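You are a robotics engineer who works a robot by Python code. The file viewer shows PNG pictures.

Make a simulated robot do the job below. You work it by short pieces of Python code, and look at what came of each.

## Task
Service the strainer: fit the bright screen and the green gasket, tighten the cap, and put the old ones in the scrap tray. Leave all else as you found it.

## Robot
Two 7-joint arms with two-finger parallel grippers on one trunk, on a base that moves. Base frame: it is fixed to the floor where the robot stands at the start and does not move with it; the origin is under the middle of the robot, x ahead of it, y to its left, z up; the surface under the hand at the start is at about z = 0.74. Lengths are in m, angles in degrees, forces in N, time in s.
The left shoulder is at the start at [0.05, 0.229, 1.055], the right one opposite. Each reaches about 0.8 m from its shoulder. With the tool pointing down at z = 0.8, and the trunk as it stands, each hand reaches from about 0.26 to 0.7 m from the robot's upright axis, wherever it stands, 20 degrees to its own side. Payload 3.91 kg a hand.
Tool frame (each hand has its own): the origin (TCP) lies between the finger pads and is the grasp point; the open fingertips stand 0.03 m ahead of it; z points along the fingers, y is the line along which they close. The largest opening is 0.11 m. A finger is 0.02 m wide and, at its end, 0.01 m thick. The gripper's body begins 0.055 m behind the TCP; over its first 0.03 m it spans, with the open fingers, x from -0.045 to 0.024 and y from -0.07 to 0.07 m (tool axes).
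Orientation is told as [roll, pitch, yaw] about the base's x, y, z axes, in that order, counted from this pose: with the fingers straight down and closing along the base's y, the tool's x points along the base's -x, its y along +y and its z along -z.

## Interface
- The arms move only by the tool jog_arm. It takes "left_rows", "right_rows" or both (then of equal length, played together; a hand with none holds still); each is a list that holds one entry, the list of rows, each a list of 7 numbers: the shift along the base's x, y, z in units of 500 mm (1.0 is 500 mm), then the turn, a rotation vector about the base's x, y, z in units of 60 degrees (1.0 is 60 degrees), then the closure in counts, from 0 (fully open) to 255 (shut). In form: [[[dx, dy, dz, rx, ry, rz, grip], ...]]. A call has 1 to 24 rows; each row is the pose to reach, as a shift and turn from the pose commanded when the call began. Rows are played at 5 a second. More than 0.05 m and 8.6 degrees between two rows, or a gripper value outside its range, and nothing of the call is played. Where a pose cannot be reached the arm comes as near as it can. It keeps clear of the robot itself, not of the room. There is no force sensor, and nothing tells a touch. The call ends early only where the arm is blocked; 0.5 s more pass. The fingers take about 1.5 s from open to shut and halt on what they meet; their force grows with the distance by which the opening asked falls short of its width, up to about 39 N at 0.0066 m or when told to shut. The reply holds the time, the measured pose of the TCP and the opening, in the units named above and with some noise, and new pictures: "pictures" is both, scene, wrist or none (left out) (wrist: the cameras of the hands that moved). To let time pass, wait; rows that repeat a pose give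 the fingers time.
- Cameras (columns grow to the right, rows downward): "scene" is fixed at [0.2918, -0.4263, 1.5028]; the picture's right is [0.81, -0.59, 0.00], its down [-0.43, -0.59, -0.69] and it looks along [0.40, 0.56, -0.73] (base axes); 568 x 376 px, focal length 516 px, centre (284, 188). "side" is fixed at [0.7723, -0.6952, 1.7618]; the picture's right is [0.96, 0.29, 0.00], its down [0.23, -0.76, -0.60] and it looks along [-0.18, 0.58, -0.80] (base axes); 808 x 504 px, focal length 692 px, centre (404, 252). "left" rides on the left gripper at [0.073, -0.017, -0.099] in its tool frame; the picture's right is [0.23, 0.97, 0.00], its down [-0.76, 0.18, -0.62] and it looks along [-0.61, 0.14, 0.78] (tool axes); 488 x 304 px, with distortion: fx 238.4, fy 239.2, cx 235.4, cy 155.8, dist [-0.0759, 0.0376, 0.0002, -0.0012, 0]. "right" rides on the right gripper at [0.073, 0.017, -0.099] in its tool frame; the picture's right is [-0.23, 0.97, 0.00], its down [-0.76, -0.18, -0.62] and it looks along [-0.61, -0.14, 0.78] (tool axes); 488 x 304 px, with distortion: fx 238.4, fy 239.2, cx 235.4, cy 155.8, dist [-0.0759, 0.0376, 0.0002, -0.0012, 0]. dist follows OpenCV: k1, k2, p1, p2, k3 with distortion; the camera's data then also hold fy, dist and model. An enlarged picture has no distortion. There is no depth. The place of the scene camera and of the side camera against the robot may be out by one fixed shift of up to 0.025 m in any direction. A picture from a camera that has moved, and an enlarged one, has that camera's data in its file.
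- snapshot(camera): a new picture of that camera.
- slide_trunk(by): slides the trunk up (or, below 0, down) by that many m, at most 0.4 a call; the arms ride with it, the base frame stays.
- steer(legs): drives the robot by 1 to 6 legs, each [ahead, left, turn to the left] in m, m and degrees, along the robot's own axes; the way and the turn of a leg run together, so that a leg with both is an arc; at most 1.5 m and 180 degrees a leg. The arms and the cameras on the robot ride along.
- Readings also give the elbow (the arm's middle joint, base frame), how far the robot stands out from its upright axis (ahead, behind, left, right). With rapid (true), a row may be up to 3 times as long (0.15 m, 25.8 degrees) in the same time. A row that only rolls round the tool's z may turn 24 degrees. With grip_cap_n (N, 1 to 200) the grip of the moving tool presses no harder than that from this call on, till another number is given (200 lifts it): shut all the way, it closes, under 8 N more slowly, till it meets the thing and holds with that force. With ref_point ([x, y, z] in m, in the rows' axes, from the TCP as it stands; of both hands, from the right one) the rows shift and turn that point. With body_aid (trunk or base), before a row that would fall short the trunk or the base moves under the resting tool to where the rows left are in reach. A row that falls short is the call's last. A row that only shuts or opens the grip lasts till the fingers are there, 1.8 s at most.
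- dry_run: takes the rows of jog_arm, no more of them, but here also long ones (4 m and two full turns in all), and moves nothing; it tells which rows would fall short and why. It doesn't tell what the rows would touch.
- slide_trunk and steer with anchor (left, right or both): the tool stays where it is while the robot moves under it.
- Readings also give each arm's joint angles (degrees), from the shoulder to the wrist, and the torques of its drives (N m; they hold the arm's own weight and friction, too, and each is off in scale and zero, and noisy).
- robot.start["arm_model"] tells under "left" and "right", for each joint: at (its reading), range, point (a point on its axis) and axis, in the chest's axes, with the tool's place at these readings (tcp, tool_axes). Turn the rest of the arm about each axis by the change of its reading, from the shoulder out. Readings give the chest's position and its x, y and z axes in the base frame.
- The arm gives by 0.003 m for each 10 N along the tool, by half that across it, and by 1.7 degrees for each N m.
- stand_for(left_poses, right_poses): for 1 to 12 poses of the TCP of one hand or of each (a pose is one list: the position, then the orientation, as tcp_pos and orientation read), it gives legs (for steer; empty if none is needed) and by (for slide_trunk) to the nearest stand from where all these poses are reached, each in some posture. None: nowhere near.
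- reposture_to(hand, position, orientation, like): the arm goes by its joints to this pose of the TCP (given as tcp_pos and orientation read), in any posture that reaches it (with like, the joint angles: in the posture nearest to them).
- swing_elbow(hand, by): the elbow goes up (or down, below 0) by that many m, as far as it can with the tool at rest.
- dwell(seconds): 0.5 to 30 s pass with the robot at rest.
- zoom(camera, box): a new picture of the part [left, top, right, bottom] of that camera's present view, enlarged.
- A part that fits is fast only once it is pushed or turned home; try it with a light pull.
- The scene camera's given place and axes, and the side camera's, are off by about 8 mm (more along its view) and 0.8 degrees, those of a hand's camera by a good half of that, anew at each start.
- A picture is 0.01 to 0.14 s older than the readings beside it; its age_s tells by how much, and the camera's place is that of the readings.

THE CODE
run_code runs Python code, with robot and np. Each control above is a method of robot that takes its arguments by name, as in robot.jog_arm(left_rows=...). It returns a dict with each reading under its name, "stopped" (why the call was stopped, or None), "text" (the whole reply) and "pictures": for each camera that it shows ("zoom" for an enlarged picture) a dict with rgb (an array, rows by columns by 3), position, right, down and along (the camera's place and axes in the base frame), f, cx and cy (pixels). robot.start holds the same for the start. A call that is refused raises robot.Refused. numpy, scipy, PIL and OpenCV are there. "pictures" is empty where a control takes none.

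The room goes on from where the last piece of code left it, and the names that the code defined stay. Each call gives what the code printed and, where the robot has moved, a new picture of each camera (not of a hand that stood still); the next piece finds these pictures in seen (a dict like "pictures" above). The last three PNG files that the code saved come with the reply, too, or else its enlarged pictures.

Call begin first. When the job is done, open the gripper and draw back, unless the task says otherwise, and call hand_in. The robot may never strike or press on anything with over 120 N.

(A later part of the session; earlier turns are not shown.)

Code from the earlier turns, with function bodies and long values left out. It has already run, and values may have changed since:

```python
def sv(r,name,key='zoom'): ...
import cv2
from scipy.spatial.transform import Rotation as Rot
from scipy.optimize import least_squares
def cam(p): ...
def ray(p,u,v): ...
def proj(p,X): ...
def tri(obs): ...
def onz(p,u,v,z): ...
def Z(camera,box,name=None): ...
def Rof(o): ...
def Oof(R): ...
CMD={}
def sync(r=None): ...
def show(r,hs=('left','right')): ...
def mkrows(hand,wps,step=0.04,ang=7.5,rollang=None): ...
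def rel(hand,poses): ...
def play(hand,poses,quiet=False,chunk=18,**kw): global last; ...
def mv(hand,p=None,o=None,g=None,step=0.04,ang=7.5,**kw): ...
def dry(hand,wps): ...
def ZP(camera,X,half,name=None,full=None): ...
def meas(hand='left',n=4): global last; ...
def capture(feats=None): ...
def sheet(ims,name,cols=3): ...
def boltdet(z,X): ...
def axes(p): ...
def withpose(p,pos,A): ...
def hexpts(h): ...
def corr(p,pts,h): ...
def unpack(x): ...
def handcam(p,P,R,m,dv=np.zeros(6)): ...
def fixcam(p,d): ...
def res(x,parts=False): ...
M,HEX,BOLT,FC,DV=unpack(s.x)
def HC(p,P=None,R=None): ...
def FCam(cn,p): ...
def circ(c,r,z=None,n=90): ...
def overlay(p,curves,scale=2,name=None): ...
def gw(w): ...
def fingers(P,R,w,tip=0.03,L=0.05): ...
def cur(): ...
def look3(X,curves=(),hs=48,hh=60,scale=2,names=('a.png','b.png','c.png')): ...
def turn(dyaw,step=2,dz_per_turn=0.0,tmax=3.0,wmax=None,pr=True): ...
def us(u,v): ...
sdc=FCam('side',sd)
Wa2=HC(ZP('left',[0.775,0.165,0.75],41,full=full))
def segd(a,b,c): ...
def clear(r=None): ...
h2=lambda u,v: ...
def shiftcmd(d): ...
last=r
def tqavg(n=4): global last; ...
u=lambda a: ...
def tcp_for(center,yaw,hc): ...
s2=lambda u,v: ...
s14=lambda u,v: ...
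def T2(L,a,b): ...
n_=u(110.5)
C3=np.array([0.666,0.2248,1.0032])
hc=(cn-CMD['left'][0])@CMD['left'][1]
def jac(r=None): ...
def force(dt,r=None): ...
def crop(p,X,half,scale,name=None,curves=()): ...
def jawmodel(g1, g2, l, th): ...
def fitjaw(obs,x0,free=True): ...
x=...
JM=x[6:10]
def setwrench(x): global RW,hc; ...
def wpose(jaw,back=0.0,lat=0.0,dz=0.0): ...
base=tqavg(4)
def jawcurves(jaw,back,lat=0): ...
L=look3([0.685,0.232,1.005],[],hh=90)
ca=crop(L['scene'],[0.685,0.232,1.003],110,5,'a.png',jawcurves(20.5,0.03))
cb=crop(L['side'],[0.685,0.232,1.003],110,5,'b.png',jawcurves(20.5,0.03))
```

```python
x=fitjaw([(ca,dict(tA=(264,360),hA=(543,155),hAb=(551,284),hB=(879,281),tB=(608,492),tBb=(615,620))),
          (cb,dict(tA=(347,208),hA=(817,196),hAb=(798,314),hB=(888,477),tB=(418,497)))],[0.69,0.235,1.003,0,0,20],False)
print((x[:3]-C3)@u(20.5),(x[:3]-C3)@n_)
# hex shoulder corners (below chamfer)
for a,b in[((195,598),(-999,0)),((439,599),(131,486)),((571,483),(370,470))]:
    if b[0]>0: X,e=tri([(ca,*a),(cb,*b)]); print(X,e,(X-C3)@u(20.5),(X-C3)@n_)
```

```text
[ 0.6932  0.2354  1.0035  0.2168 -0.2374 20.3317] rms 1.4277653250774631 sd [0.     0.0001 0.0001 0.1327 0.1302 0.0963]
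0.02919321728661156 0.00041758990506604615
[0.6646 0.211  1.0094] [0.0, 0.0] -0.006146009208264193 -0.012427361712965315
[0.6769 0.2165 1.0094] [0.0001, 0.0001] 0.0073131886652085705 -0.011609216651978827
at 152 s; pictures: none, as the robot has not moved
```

```python
def slide_on(jaw,backs,lat=0.0,base=None,lim=0.7):
    for b in backs:
        mv('left',*wpose(jaw,b,lat),quiet=True); t=tqavg(2)-base
        print(round(b,4),round(lat,5),t.round(2),force(t).round(1)[:3])
        if t[6]>0.09: lat+=0.0003
        if t[6]<-0.09: lat-=0.0003
        if np.hypot(t[4],t[5])>lim: print('stuck'); break
    return b,lat
b,lat=slide_on(20.6,[0.028,0.026,0.024,0.022,0.020,0.018,0.015,0.012,0.009,0.006,0.004],-0.0003,base)
L=look3([0.675,0.228,1.005],[],hh=90)
```

```text
0.028 -0.0003 [-0.09  0.05 -0.38 -0.11  0.01 -0.01  0.01] [ 0.2  0.4 -1. ]
0.026 -0.0003 [0.08 0.12 0.21 0.   0.01 0.01 0.02] [-0.2  0.1  0.6]
0.024 -0.0003 [ 0.1  -0.04 -0.06 -0.1  -0.03 -0.09 -0.04] [ 0.6 -0.1  0.2]
0.022 -0.0003 [ 0.07 -0.86 -0.25  0.61  0.17 -0.14  0.03] [-1.2 -1.9 -0.2]
0.02 -0.0003 [-0.57 -0.58 -0.36  1.7   0.58 -0.36 -0.02] [-6.3 -0.5 -0.3]
0.018 -0.0003 [-0.72 -1.28 -0.65  2.96  0.86 -0.49  0.1 ] [-10.8  -1.8  -0.8]
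stuck
left not in view
at 161 s; pictures: scene, left, side, a.png, b.png
```

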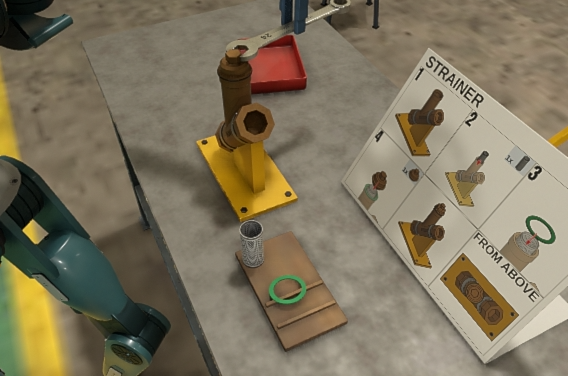

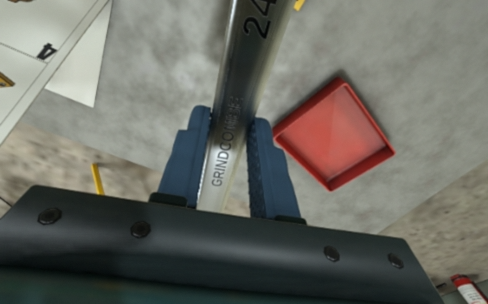

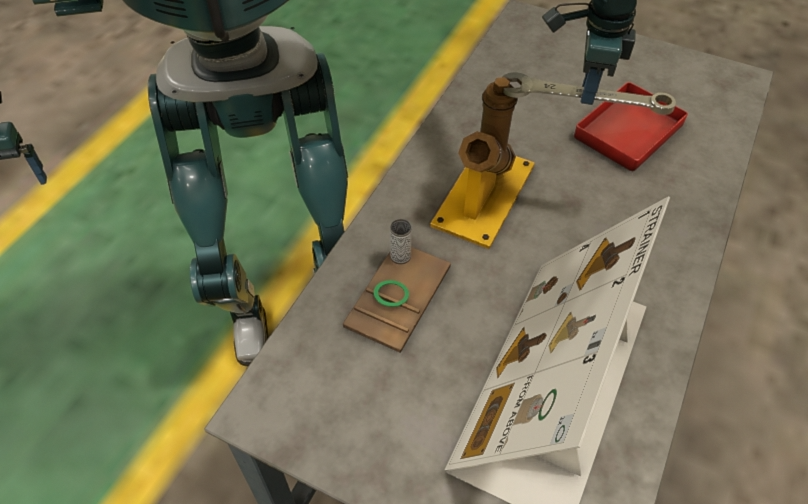

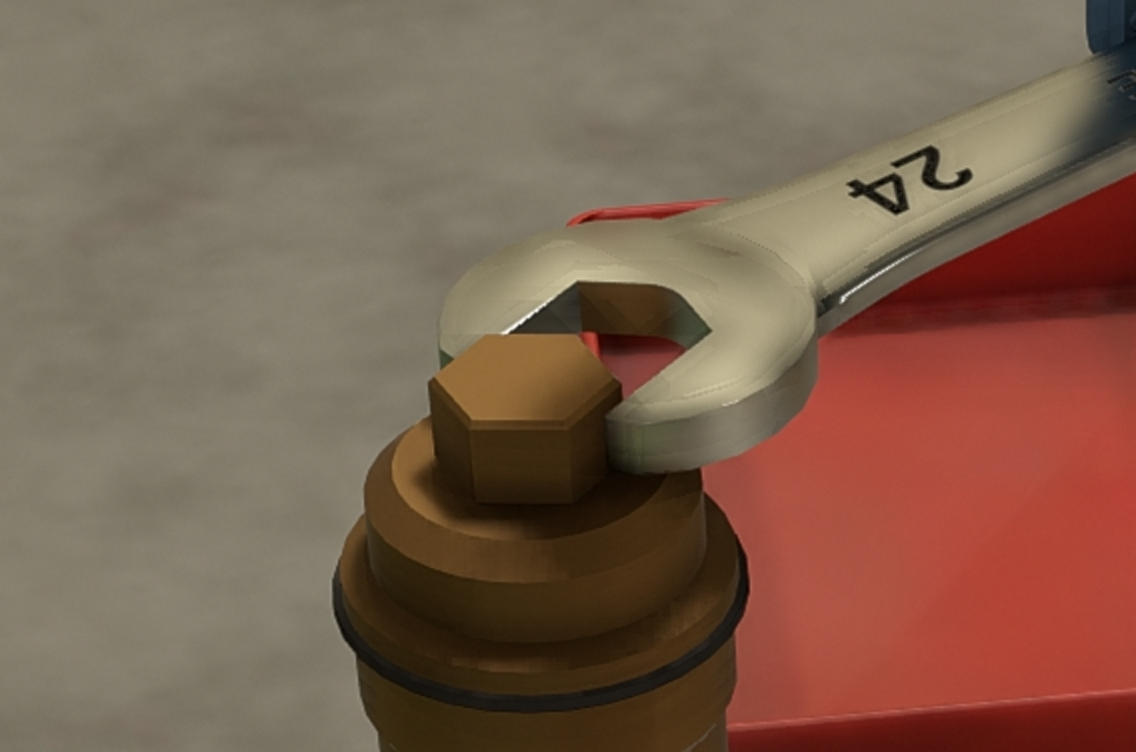

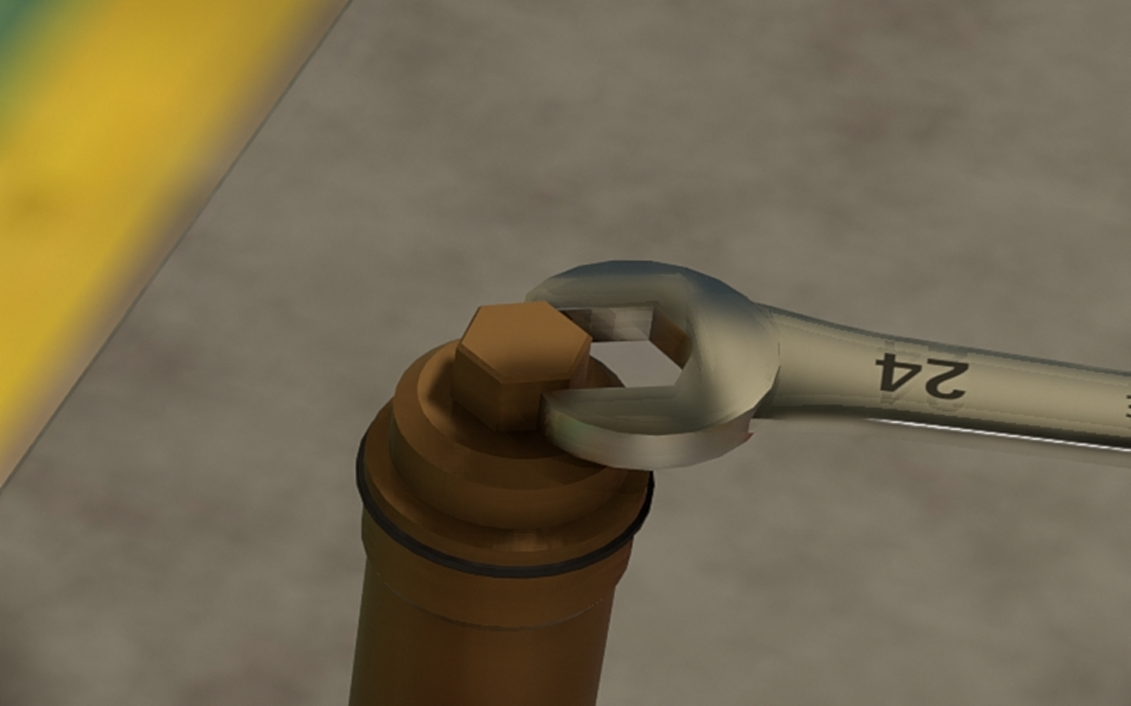

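```python
ca=crop(L['scene'],[0.68,0.23,1.003],110,5,'a.png',jawcurves(20.5,0.021)); cb=crop(L['side'],[0.68,0.23,1.003],110,5,'b.png',jawcurves(20.5,0.021))
show(last,['left']); print(CMD['left'][0],Oof(CMD['left'][1]))
```

```text
left [0.8064 0.2467 1.029 ] [0.  0.6 4.7] w 0.0244 q [ 72.4 106.4 -74.  101.7  95.1 -88.4  61.7] tq [ 3.92  2.37  6.87  2.95  0.97 -0.52  0.11]
[0.8033 0.2451 1.028 ] [0.0889 0.9591 4.6963]
at 161 s; pictures: a.png, b.png
```

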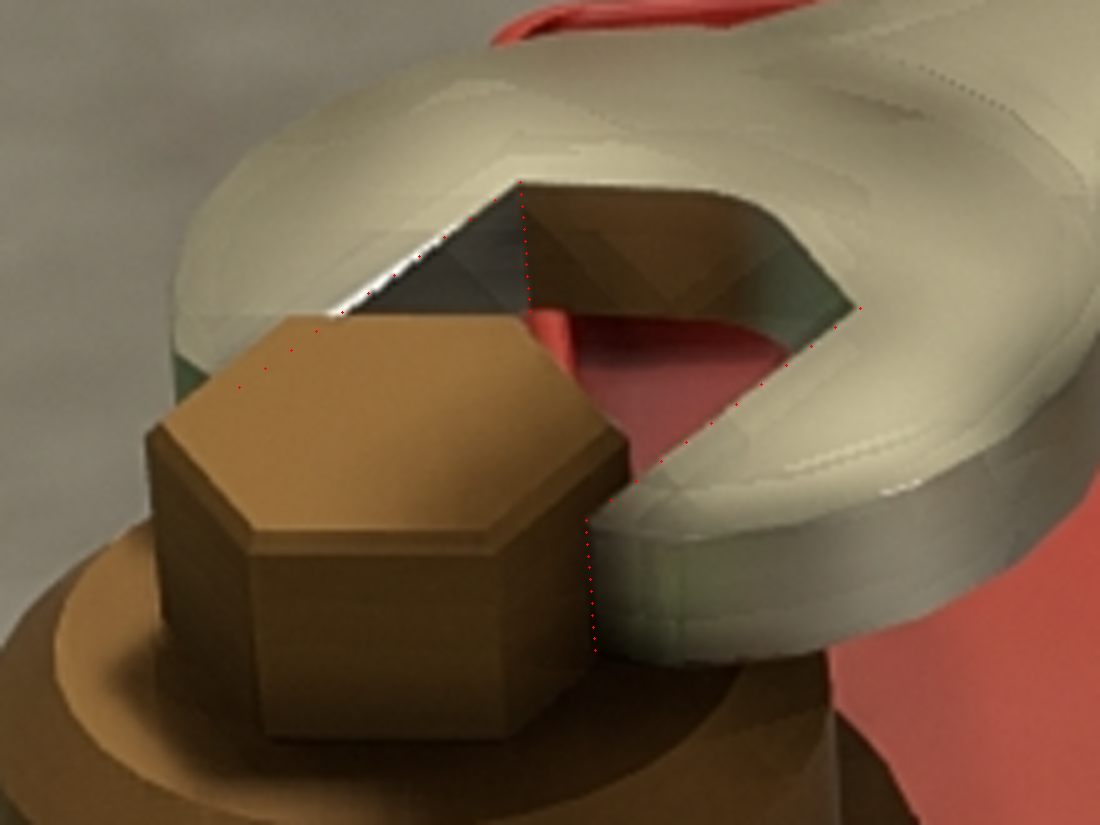

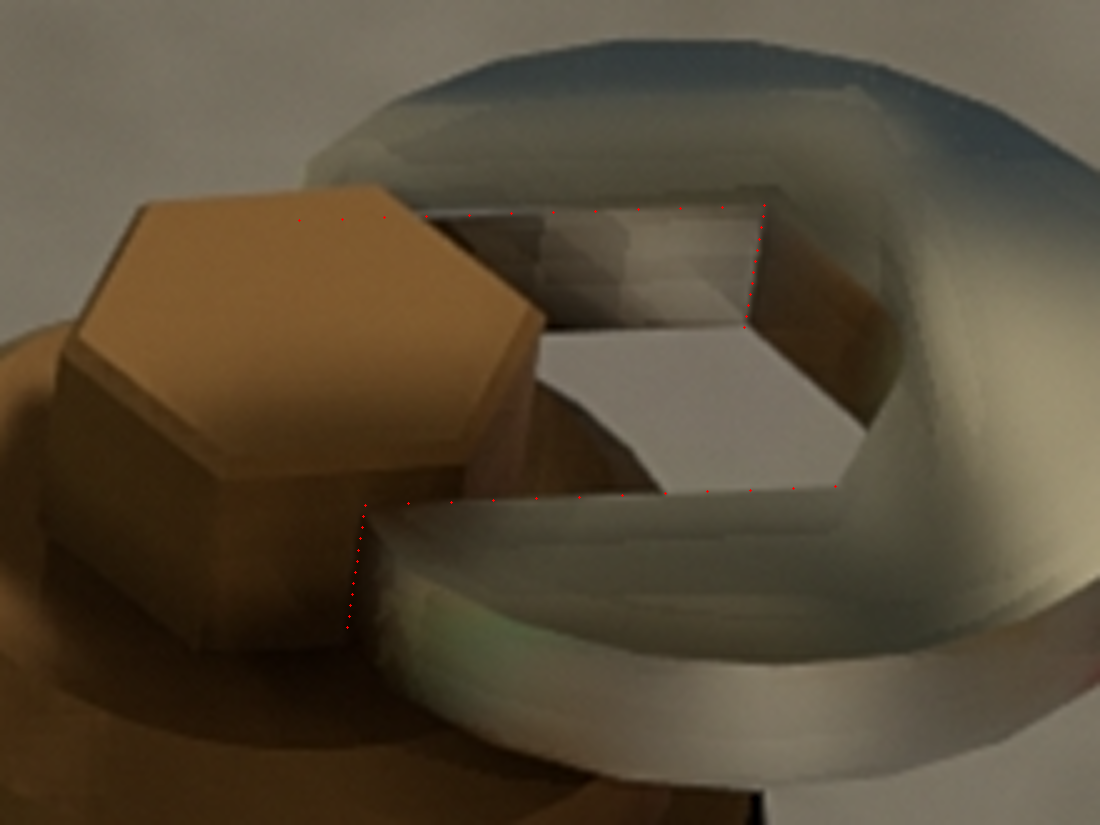

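```python
for lat in(-0.0003,-0.0007,-0.0011,-0.0015,-0.002,-0.0025):
    mv('left',*wpose(20.6,0.0195,lat),quiet=True); t=tqavg(2)-base; print(lat,t.round(2),last['left_tcp_pos'])
    if np.hypot(t[4],t[5])<0.25: break
L=look3([0.675,0.228,1.005],[],hh=90)
ca=crop(L['scene'],[0.68,0.23,1.003],110,5,'a.png',jawcurves(20.5,0.021)); cb=crop(L['side'],[0.68,0.23,1.003],110,5,'b.png',jawcurves(20.5,0.021))
```

```text
-0.0003 [-0.66 -0.58 -0.44  1.38  0.37 -0.22  0.01] [0.8067, 0.247, 1.0279]
-0.0007 [-0.47 -0.45 -0.56  1.2   0.37 -0.24  0.01] [0.8066, 0.247, 1.0278]
-0.0011 [-0.37 -0.68 -0.49  1.11  0.34 -0.18 -0.01] [0.8066, 0.247, 1.0278]
-0.0015 [-0.16 -1.23 -0.31  1.44  0.46  0.08  0.1 ] [0.8066, 0.2465, 1.028]
-0.002 [ 0.15 -1.33 -0.19  1.43  0.49  0.19  0.1 ] [0.807, 0.2452, 1.0292]
-0.0025 [ 0.05 -1.33 -0.02  1.45  0.48  0.14  0.14] [0.8069, 0.2451, 1.0292]
left not in view
at 169 s; pictures: scene, side, a.png, b.png
```

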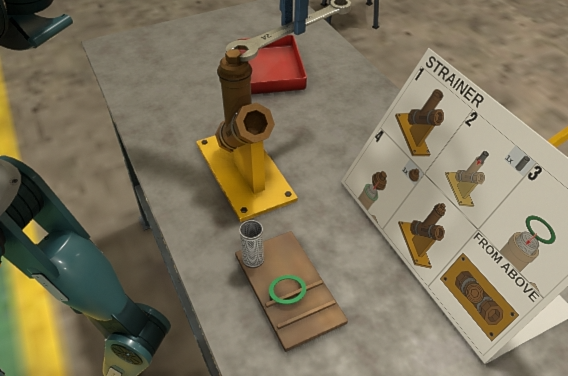

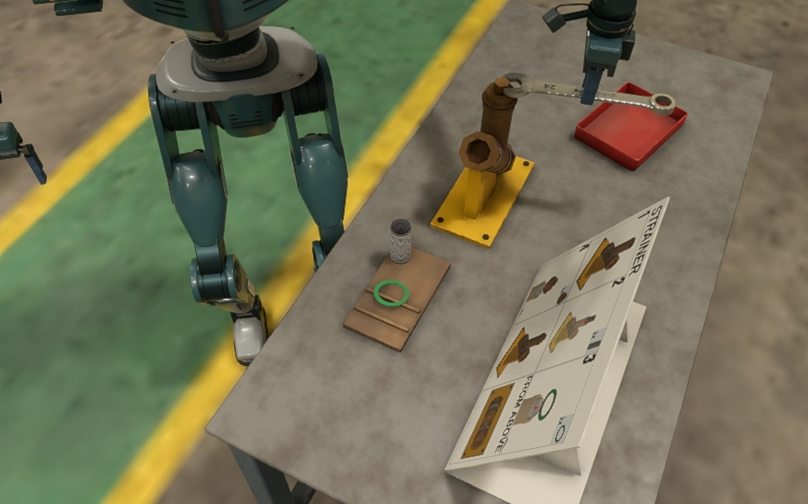

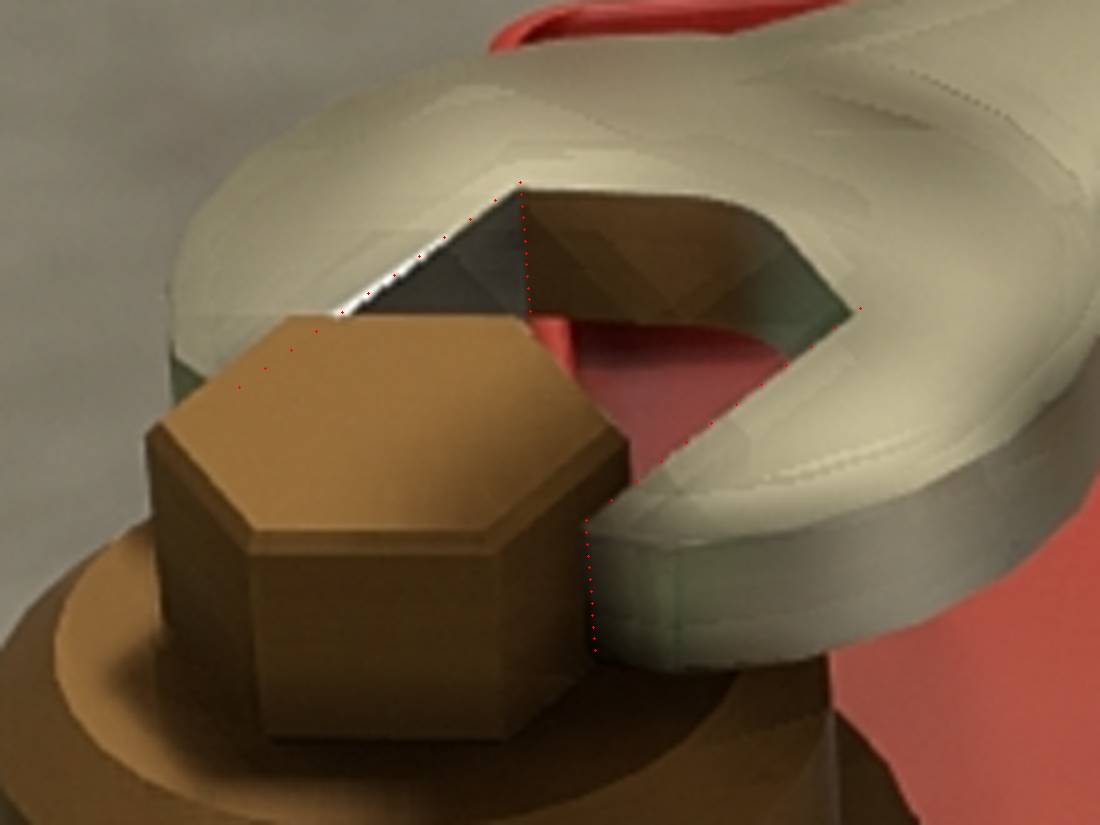

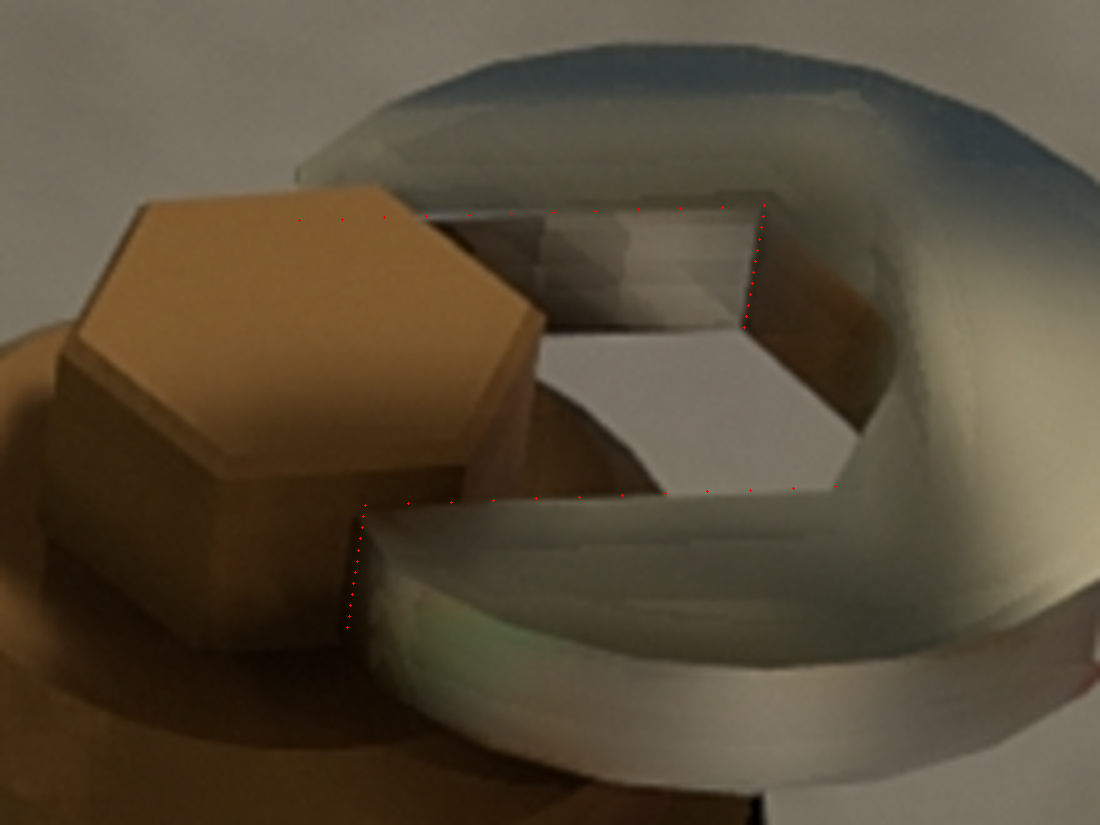

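```python
def wdepth():
    "how far the jaw centre is from fully on, from the side camera's picture"
    z=FCam('side',ZP('side',[0.675,0.228,1.005],68,full=sdc)); return z
for jaw in(20.6,21.4,22.2,23.0,21.8,20.6,19.8,19.0,18.2,19.4,20.6):
    mv('left',*wpose(jaw,0.018,-0.0003),quiet=True); t=tqavg(1)-base; P,R,w=cur(); c=P+R@hc-C3
    print(jaw,t.round(2),force(t).round(1)[:3],'along',round(c@u(20.5),4),'lat',round(c@n_,4),last['left_orientation'])
L=look3([0.675,0.228,1.005],[],hh=90)
ca=crop(L['scene'],[0.68,0.23,1.003],110,5,'a.png',jawcurves(20.5,0.021)); cb=crop(L['side'],[0.68,0.23,1.003],110,5,'b.png',jawcurves(20.5,0.021))
```

```text
20.6 [-0.91 -0.96 -0.66  2.35  0.83 -0.6  -0.01] [-8.5 -1.  -0.6] along 0.0219 lat 0.0002 [0.0, 0.5, 4.7]
21.4 [-0.74 -0.72 -0.52  1.99  0.65 -0.56 -0.05] [-7.2 -0.6 -0.2] along 0.0197 lat 0.0002 [0.0, 0.7, 5.4]
22.2 [-0.12 -0.05 -0.32 -0.7  -0.   -0.23 -0.1 ] [ 3.2  0.1 -0. ] along 0.02 lat 0.0007 [0.3, 1.0, 6.5]
23.0 [-1.1  -0.35  0.11  0.24 -0.06 -0.38 -0.13] [ 0.2 -0.8  0.5] along 0.0186 lat 0.0013 [0.4, 1.0, 7.3]
21.8 [-0.4   0.03 -0.37 -0.01 -0.09 -0.13 -0.09] [ 0.2  0.5 -0.9] along 0.0188 lat 0.0001 [0.2, 1.1, 6.0]
20.6 [ 0.22 -1.2   0.04 -0.31 -0.01  0.29 -0.2 ] [ 3.8 -2.6 -0.7] along 0.0183 lat 0.0011 [0.0, 1.0, 4.9]
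19.8 [ 0.41 -0.7   0.99 -0.56 -0.23  0.62 -0.19] [ 4.3 -2.1  0.7] along 0.0184 lat -0.0006 [0.0, 1.1, 4.1]
19.0 [ 0.53 -1.28  0.07  0.1  -0.    0.53 -0.15] [ 2.1 -2.7 -1.2] along 0.0187 lat -0.0 [0.2, 1.2, 3.3]
18.2 [ 0.57 -1.85  0.37  0.26  0.01  0.67 -0.15] [ 2.5 -4.3 -0.9] along 0.0198 lat -0.0006 [0.1, 1.2, 2.6]
19.4 [ 0.02  0.87 -0.04 -1.25 -0.25 -0.1  -0.03] [3.9 1.7 0.4] along 0.0198 lat -0.0006 [0.0, 1.3, 3.2]
20.6 [-0.46 -0.28 -0.09 -0.18  0.04  0.    0.03] [ 1.1 -0.7 -0.6] along 0.0197 lat 0.0009 [0.2, 1.0, 4.6]
left not in view
at 180 s; pictures: scene, side, a.png, b.png
```

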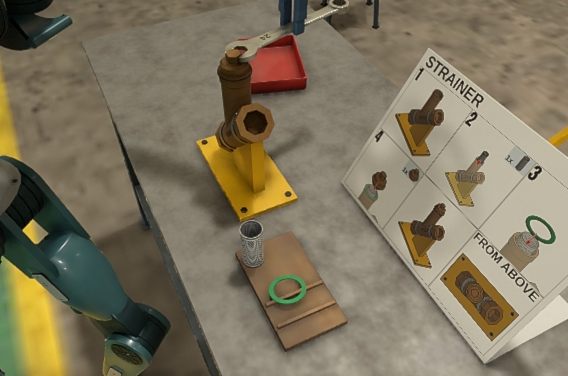

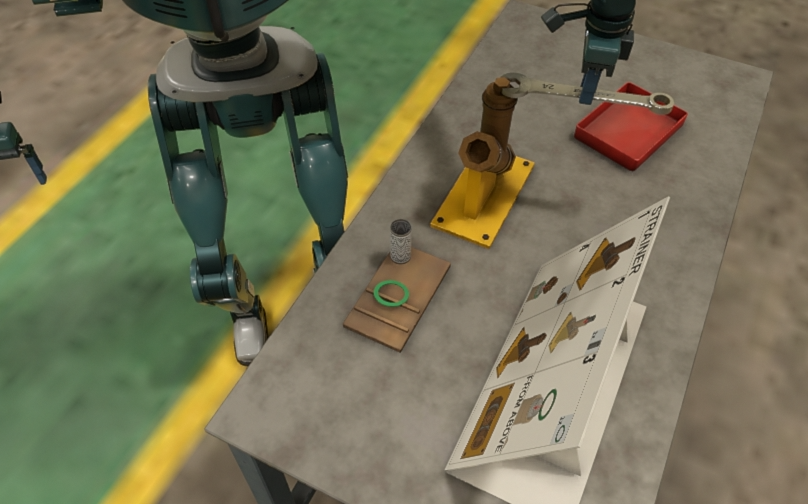

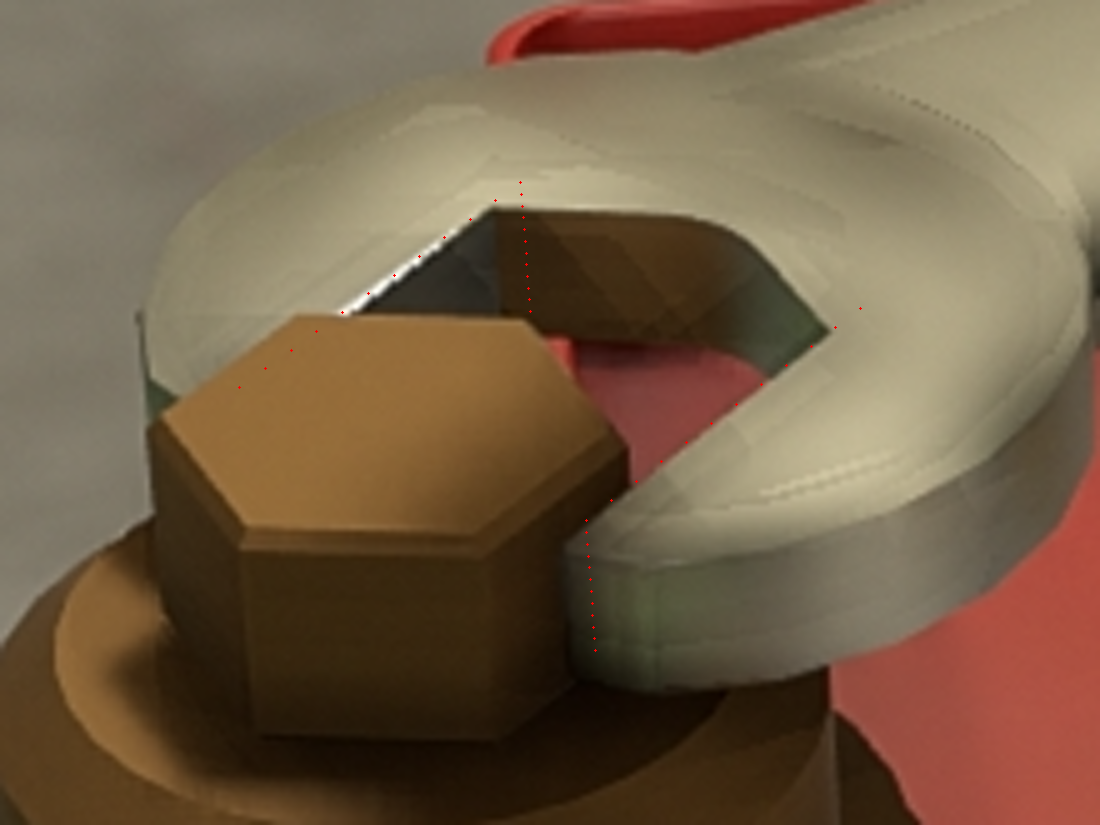

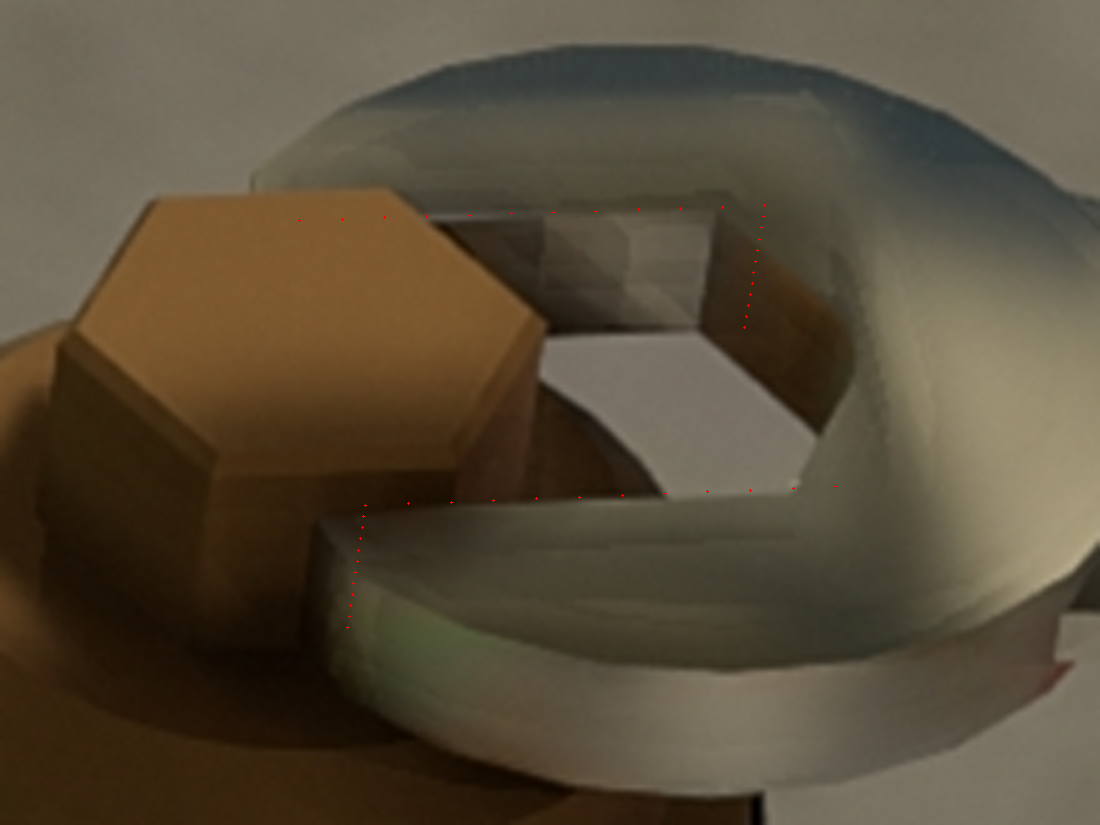

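```python
def fithex(obs,h0,zfree=True):
    cs=[corr(p,pts,h0) if len(pts)==6 else [int(np.argmin(np.linalg.norm(proj(p,hexpts(h0))-x,axis=1))) for x in np.array(pts,float)] for p,pts in obs]
    def f(x):
        h=np.array([x[0],x[1],x[2],x[3],0.0128]); return np.concatenate([(proj(p,hexpts(h)[c])-np.array(pts)).ravel() for (p,pts),c in zip(obs,cs)])
    s=least_squares(f,h0[:4],x_scale=[1e-3,1e-3,1e-3,1e-2]); print(s.x[:3],np.degrees(s.x[3]),'rms',np.std(s.fun)); return np.array([*s.x,0.0128])
H1=fithex([(ca,[(297,315),(526,321),(611,430),(478,535),(246,526),(161,417)]),(cb,[(160,199),(385,188),(533,317),(450,452),(220,453),(78,328)])],HEX)
fithex([(ca,[(288,316),(518,316),(613,424),(487,527),(252,529),(160,423)]),(cb,[(150,203),(378,185),(530,310),(463,444),(228,456),(78,335)])],HEX)
b,lat=slide_on(20.0,[0.018,0.016,0.014,0.012,0.009,0.006,0.004],-0.0003,base,lim=0.6)
```

```text
[0.666  0.2248 1.0103] 20.728108103474398 rms 2.314341760083159
[0.666  0.2248 1.0104] 23.381182520973287 rms 2.5886729876206047
0.018 -0.0003 [ 0.11  0.6  -0.13 -0.19  0.04  0.09  0.07] [-0.6  1.5 -0.4]
0.016 -0.0003 [ 0.23  0.2  -0.23  0.09  0.04  0.05  0.04] [-0.9  0.7 -0.5]
0.014 -0.0003 [-0.06 -0.16 -0.04 -0.13  0.09  0.12  0.08] [ 0.5 -0.5 -0.5]
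0.012 -0.0003 [ 0.17 -0.58  0.03  0.14  0.09  0.16  0.12] [ 0.  -1.6 -0.3]
0.009 0.0 [ 0.09  0.17 -0.17 -0.14 -0.01 -0.05  0.04] [ 0.2  0.4 -0.1]
0.006 0.0 [-0.25  0.06 -0.07 -0.31  0.   -0.02  0.02] [ 1.1  0.1 -0.3]
0.004 0.0 [-0.52 -0.45 -0.39  0.18 -0.07 -0.19 -0.09] [ 0.2 -0.8 -0.9]
at 191 s; pictures: scene, left, side
```

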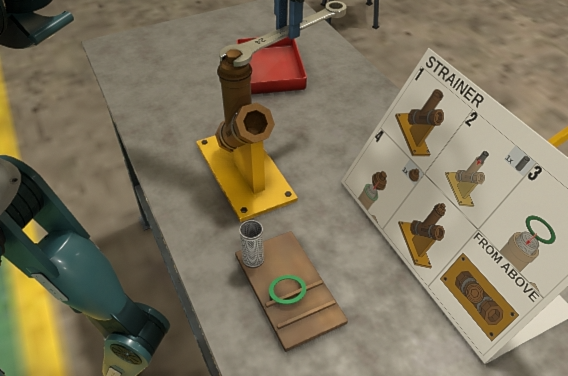

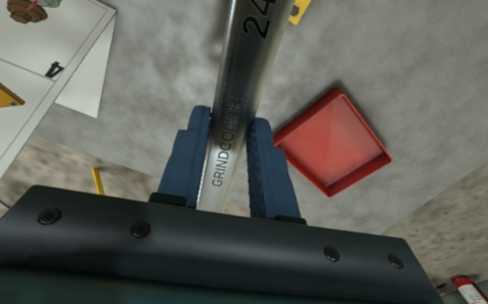

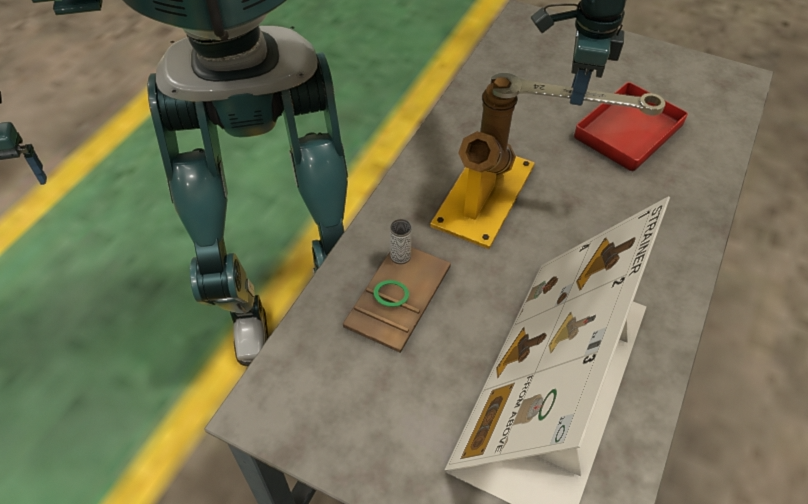

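```python
def captorque(t):
    "torque on the cap from wrist joints only (ccw +), and from the full fit"
    Jm,_=jac(); P,R,w=cur(); r_=P-C3
    # force at the finger tips (0.027 below the TCP), pure Tz
    A=np.zeros((7,3))
    for k in range(2):
        F=np.eye(3)[k]; A[:,k]=Jm[:,:3]@F+Jm[:,3:]@np.cross([0,0,-0.027],F)
    A[:,2]=Jm[:,5]
    s=np.linalg.solve(A[4:],t[4:]); f=force(t)
    return round(r_[0]*s[1]-r_[1]*s[0]+s[2],2),round(r_[0]*f[1]-r_[1]*f[0]+f[5],2),s[:2].round(1)
mv('left',*wpose(20.4,0.0015,0),quiet=True); t=tqavg(2)-base; print(t.round(2))
for jaw in(21.5,23,24.5,26,28,30,33,36):
    mv('left',*wpose(jaw,0.0015,0),quiet=True); t=tqavg(1)-base; ct=captorque(t); print(jaw,t.round(2),ct,last['left_width'],last['left_orientation'])
    if abs(ct[0])>4: break
L=look3([0.675,0.228,1.005],[],hh=90)
ca=crop(L['scene'],[0.668,0.226,1.003],110,5,'a.png',[hexpts(HEX)]); cb=crop(L['side'],[0.668,0.226,1.003],110,5,'b.png',[hexpts(HEX)])
```

```text
[-0.87 -0.83 -0.8   1.07  0.14 -0.58 -0.17]
21.5 [-0.67 -1.21 -0.78  1.2   0.23 -0.28 -0.07] (np.float64(0.03), np.float64(-0.29), array([-1.6,  0.6])) 0.0244 [0.3, 0.8, 5.5]
23 [-1.55  0.13 -1.33  0.6   0.23 -0.79  0.16] (np.float64(0.53), np.float64(0.32), array([-2.7,  2.6])) 0.0244 [0.1, 0.9, 6.7]
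24.5 [-1.91  0.29 -1.19  0.47  0.22 -0.89  0.16] (np.float64(0.59), np.float64(0.35), array([-2.9,  3. ])) 0.0244 [0.1, 0.8, 8.1]
26 [-2.02  0.28 -0.94  0.42  0.14 -0.74  0.12] (np.float64(0.49), np.float64(0.3), array([-2.3,  2.6])) 0.0244 [0.0, 0.8, 9.9]
28 [-2.73  0.12 -1.37  0.44  0.41 -0.93  0.09] (np.float64(0.53), np.float64(0.27), array([-3.8,  2.7])) 0.0244 [0.1, 0.8, 11.7]
30 [-2.72  0.31 -1.41  0.7   0.14 -0.82  0.04] (np.float64(0.47), np.float64(0.34), array([-2.5,  2.9])) 0.0244 [0.1, 0.8, 13.6]
33 [-2.61  0.26 -0.73  0.92  0.25 -0.8   0.05] (np.float64(0.45), np.float64(0.32), array([-2.9,  2.5])) 0.0244 [0.1, 0.8, 16.8]
36 [-2.84 -0.03 -0.84  0.6   0.11 -0.54 -0.  ] (np.float64(0.29), np.float64(0.14), array([-1.8,  1.8])) 0.0244 [0.2, 0.7, 19.7]
left not in view
at 201 s; pictures: scene, left, side, a.png, b.png
```

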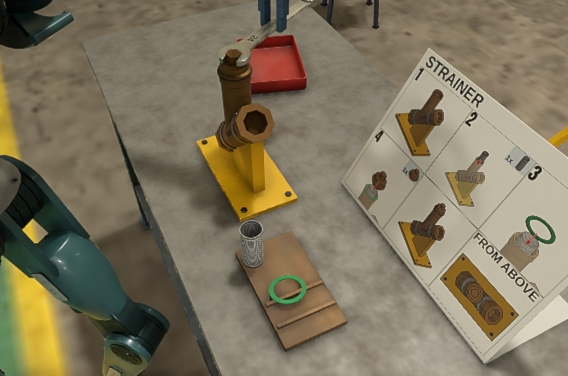

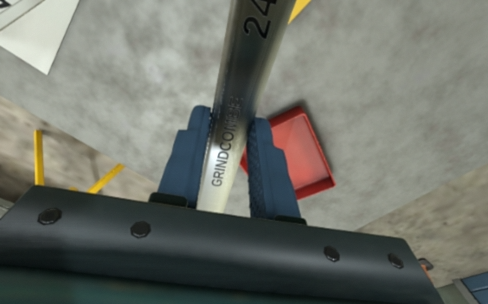

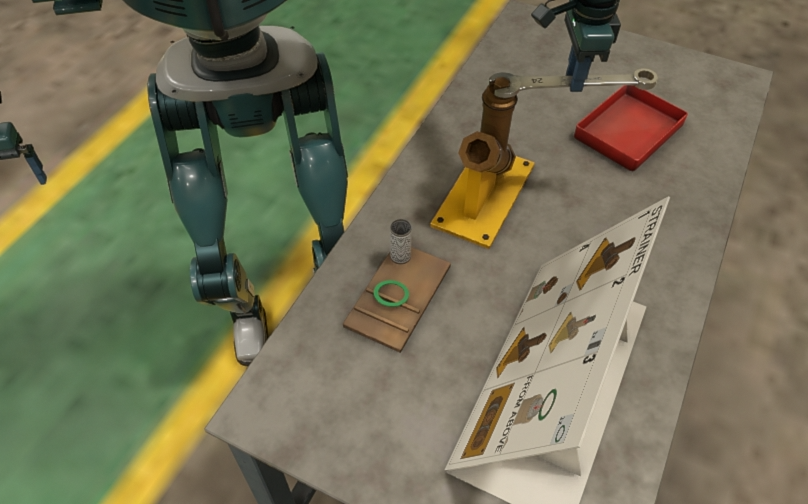

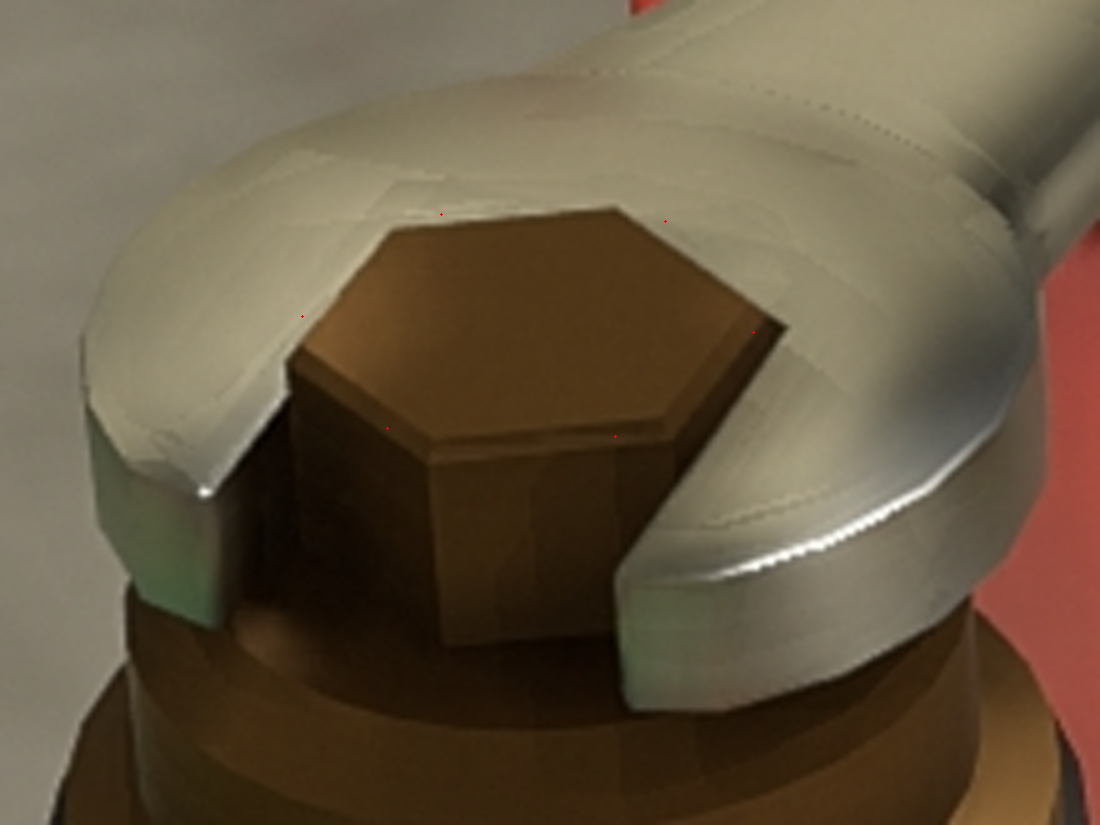

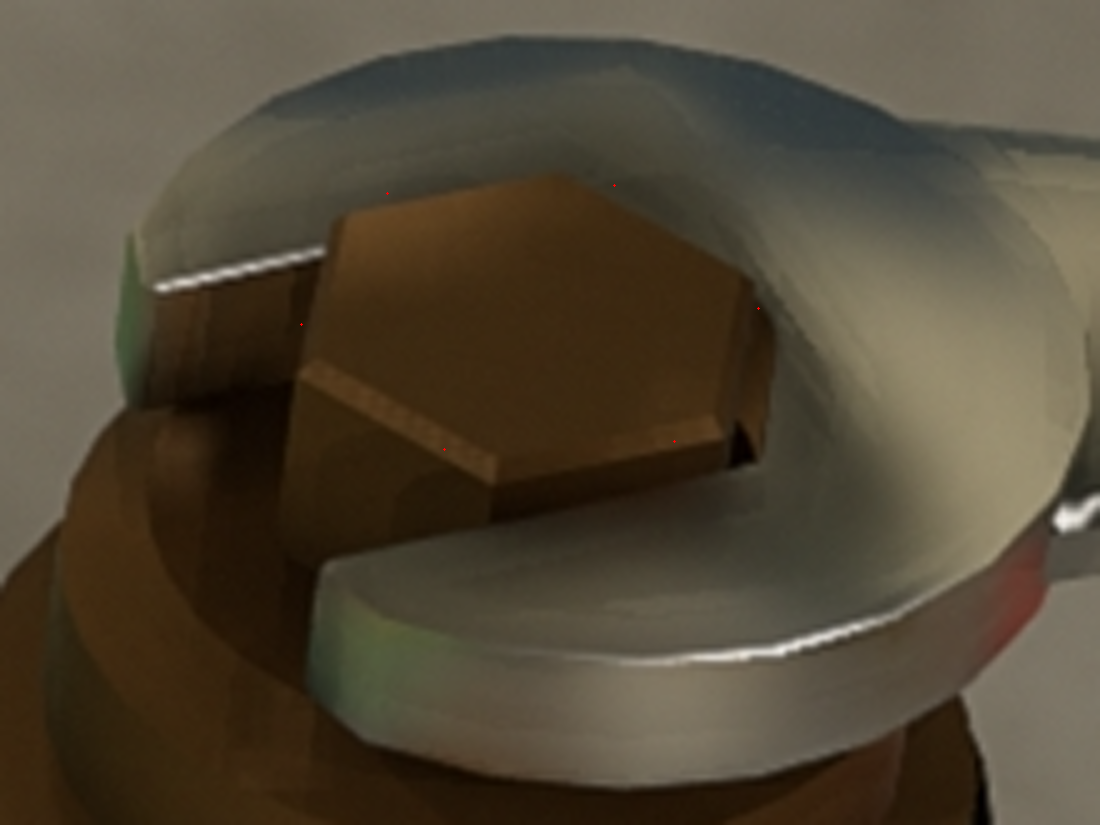

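```python
for jaw in(40,45,50,56,62,68,75):
    mv('left',*wpose(jaw,0.002,0),quiet=True,ang=3); t=tqavg(1)-base; ct=captorque(t); print(jaw,t.round(2),ct,last['left_width'],last['left_orientation'])
    if abs(ct[0])>3: break
mv('left',*wpose(74.3,0.002,0),quiet=True)
L=look3([0.668,0.228,1.005],[],hh=90); show(last,['left'])
```

```text
40 [-3.05  0.37 -0.91 -0.14  0.12 -0.75  0.02] (np.float64(0.43), np.float64(0.16), array([-2.4,  2.6])) 0.0244 [0.1, 0.9, 23.8]
45 [-4.28  0.31 -1.2   0.28 -0.03 -0.5  -0.04] (np.float64(0.24), np.float64(0.2), array([-1.2,  2. ])) 0.0244 [-0.2, 1.1, 29.0]
50 [-4.17  0.3  -0.31 -0.98 -0.23 -0.43 -0.05] (np.float64(0.19), np.float64(-0.25), array([-0.3,  2.2])) 0.0244 [-0.1, 1.2, 34.0]
56 [-4.83  0.28 -0.64  0.11  0.03 -0.4  -0.08] (np.float64(0.14), np.float64(0.03), array([-1.2,  1.4])) 0.0244 [-0.2, 1.1, 39.9]
62 [-5.89 -0.42 -0.74 -1.15 -0.23 -0.42 -0.1 ] (np.float64(0.11), np.float64(-0.71), array([-0.3,  2.1])) 0.0244 [0.0, 1.2, 46.1]
68 [-6.77 -1.03 -0.36 -0.87  0.09 -0.28  0.08] (np.float64(0.25), np.float64(-0.77), array([-1.1,  0.8])) 0.0244 [0.3, 0.8, 52.0]
75 [-7.55 -0.34 -0.89 -1.41 -0.19 -0.26  0.05] (np.float64(0.14), np.float64(-0.73), array([-0. ,  1.5])) 0.0244 [0.1, 1.2, 59.2]
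left not in view
left [0.727  0.3337 1.0278] [ 0.2  1.1 58.7] w 0.0244 q [ 74.7 129.4 -81.3 120.2  97.8 -82.  110.8] tq [-3.07  2.35  7.15 -1.14  0.15  0.01  0.  ]
at 210 s; pictures: scene, left, side, a.png, b.png
```

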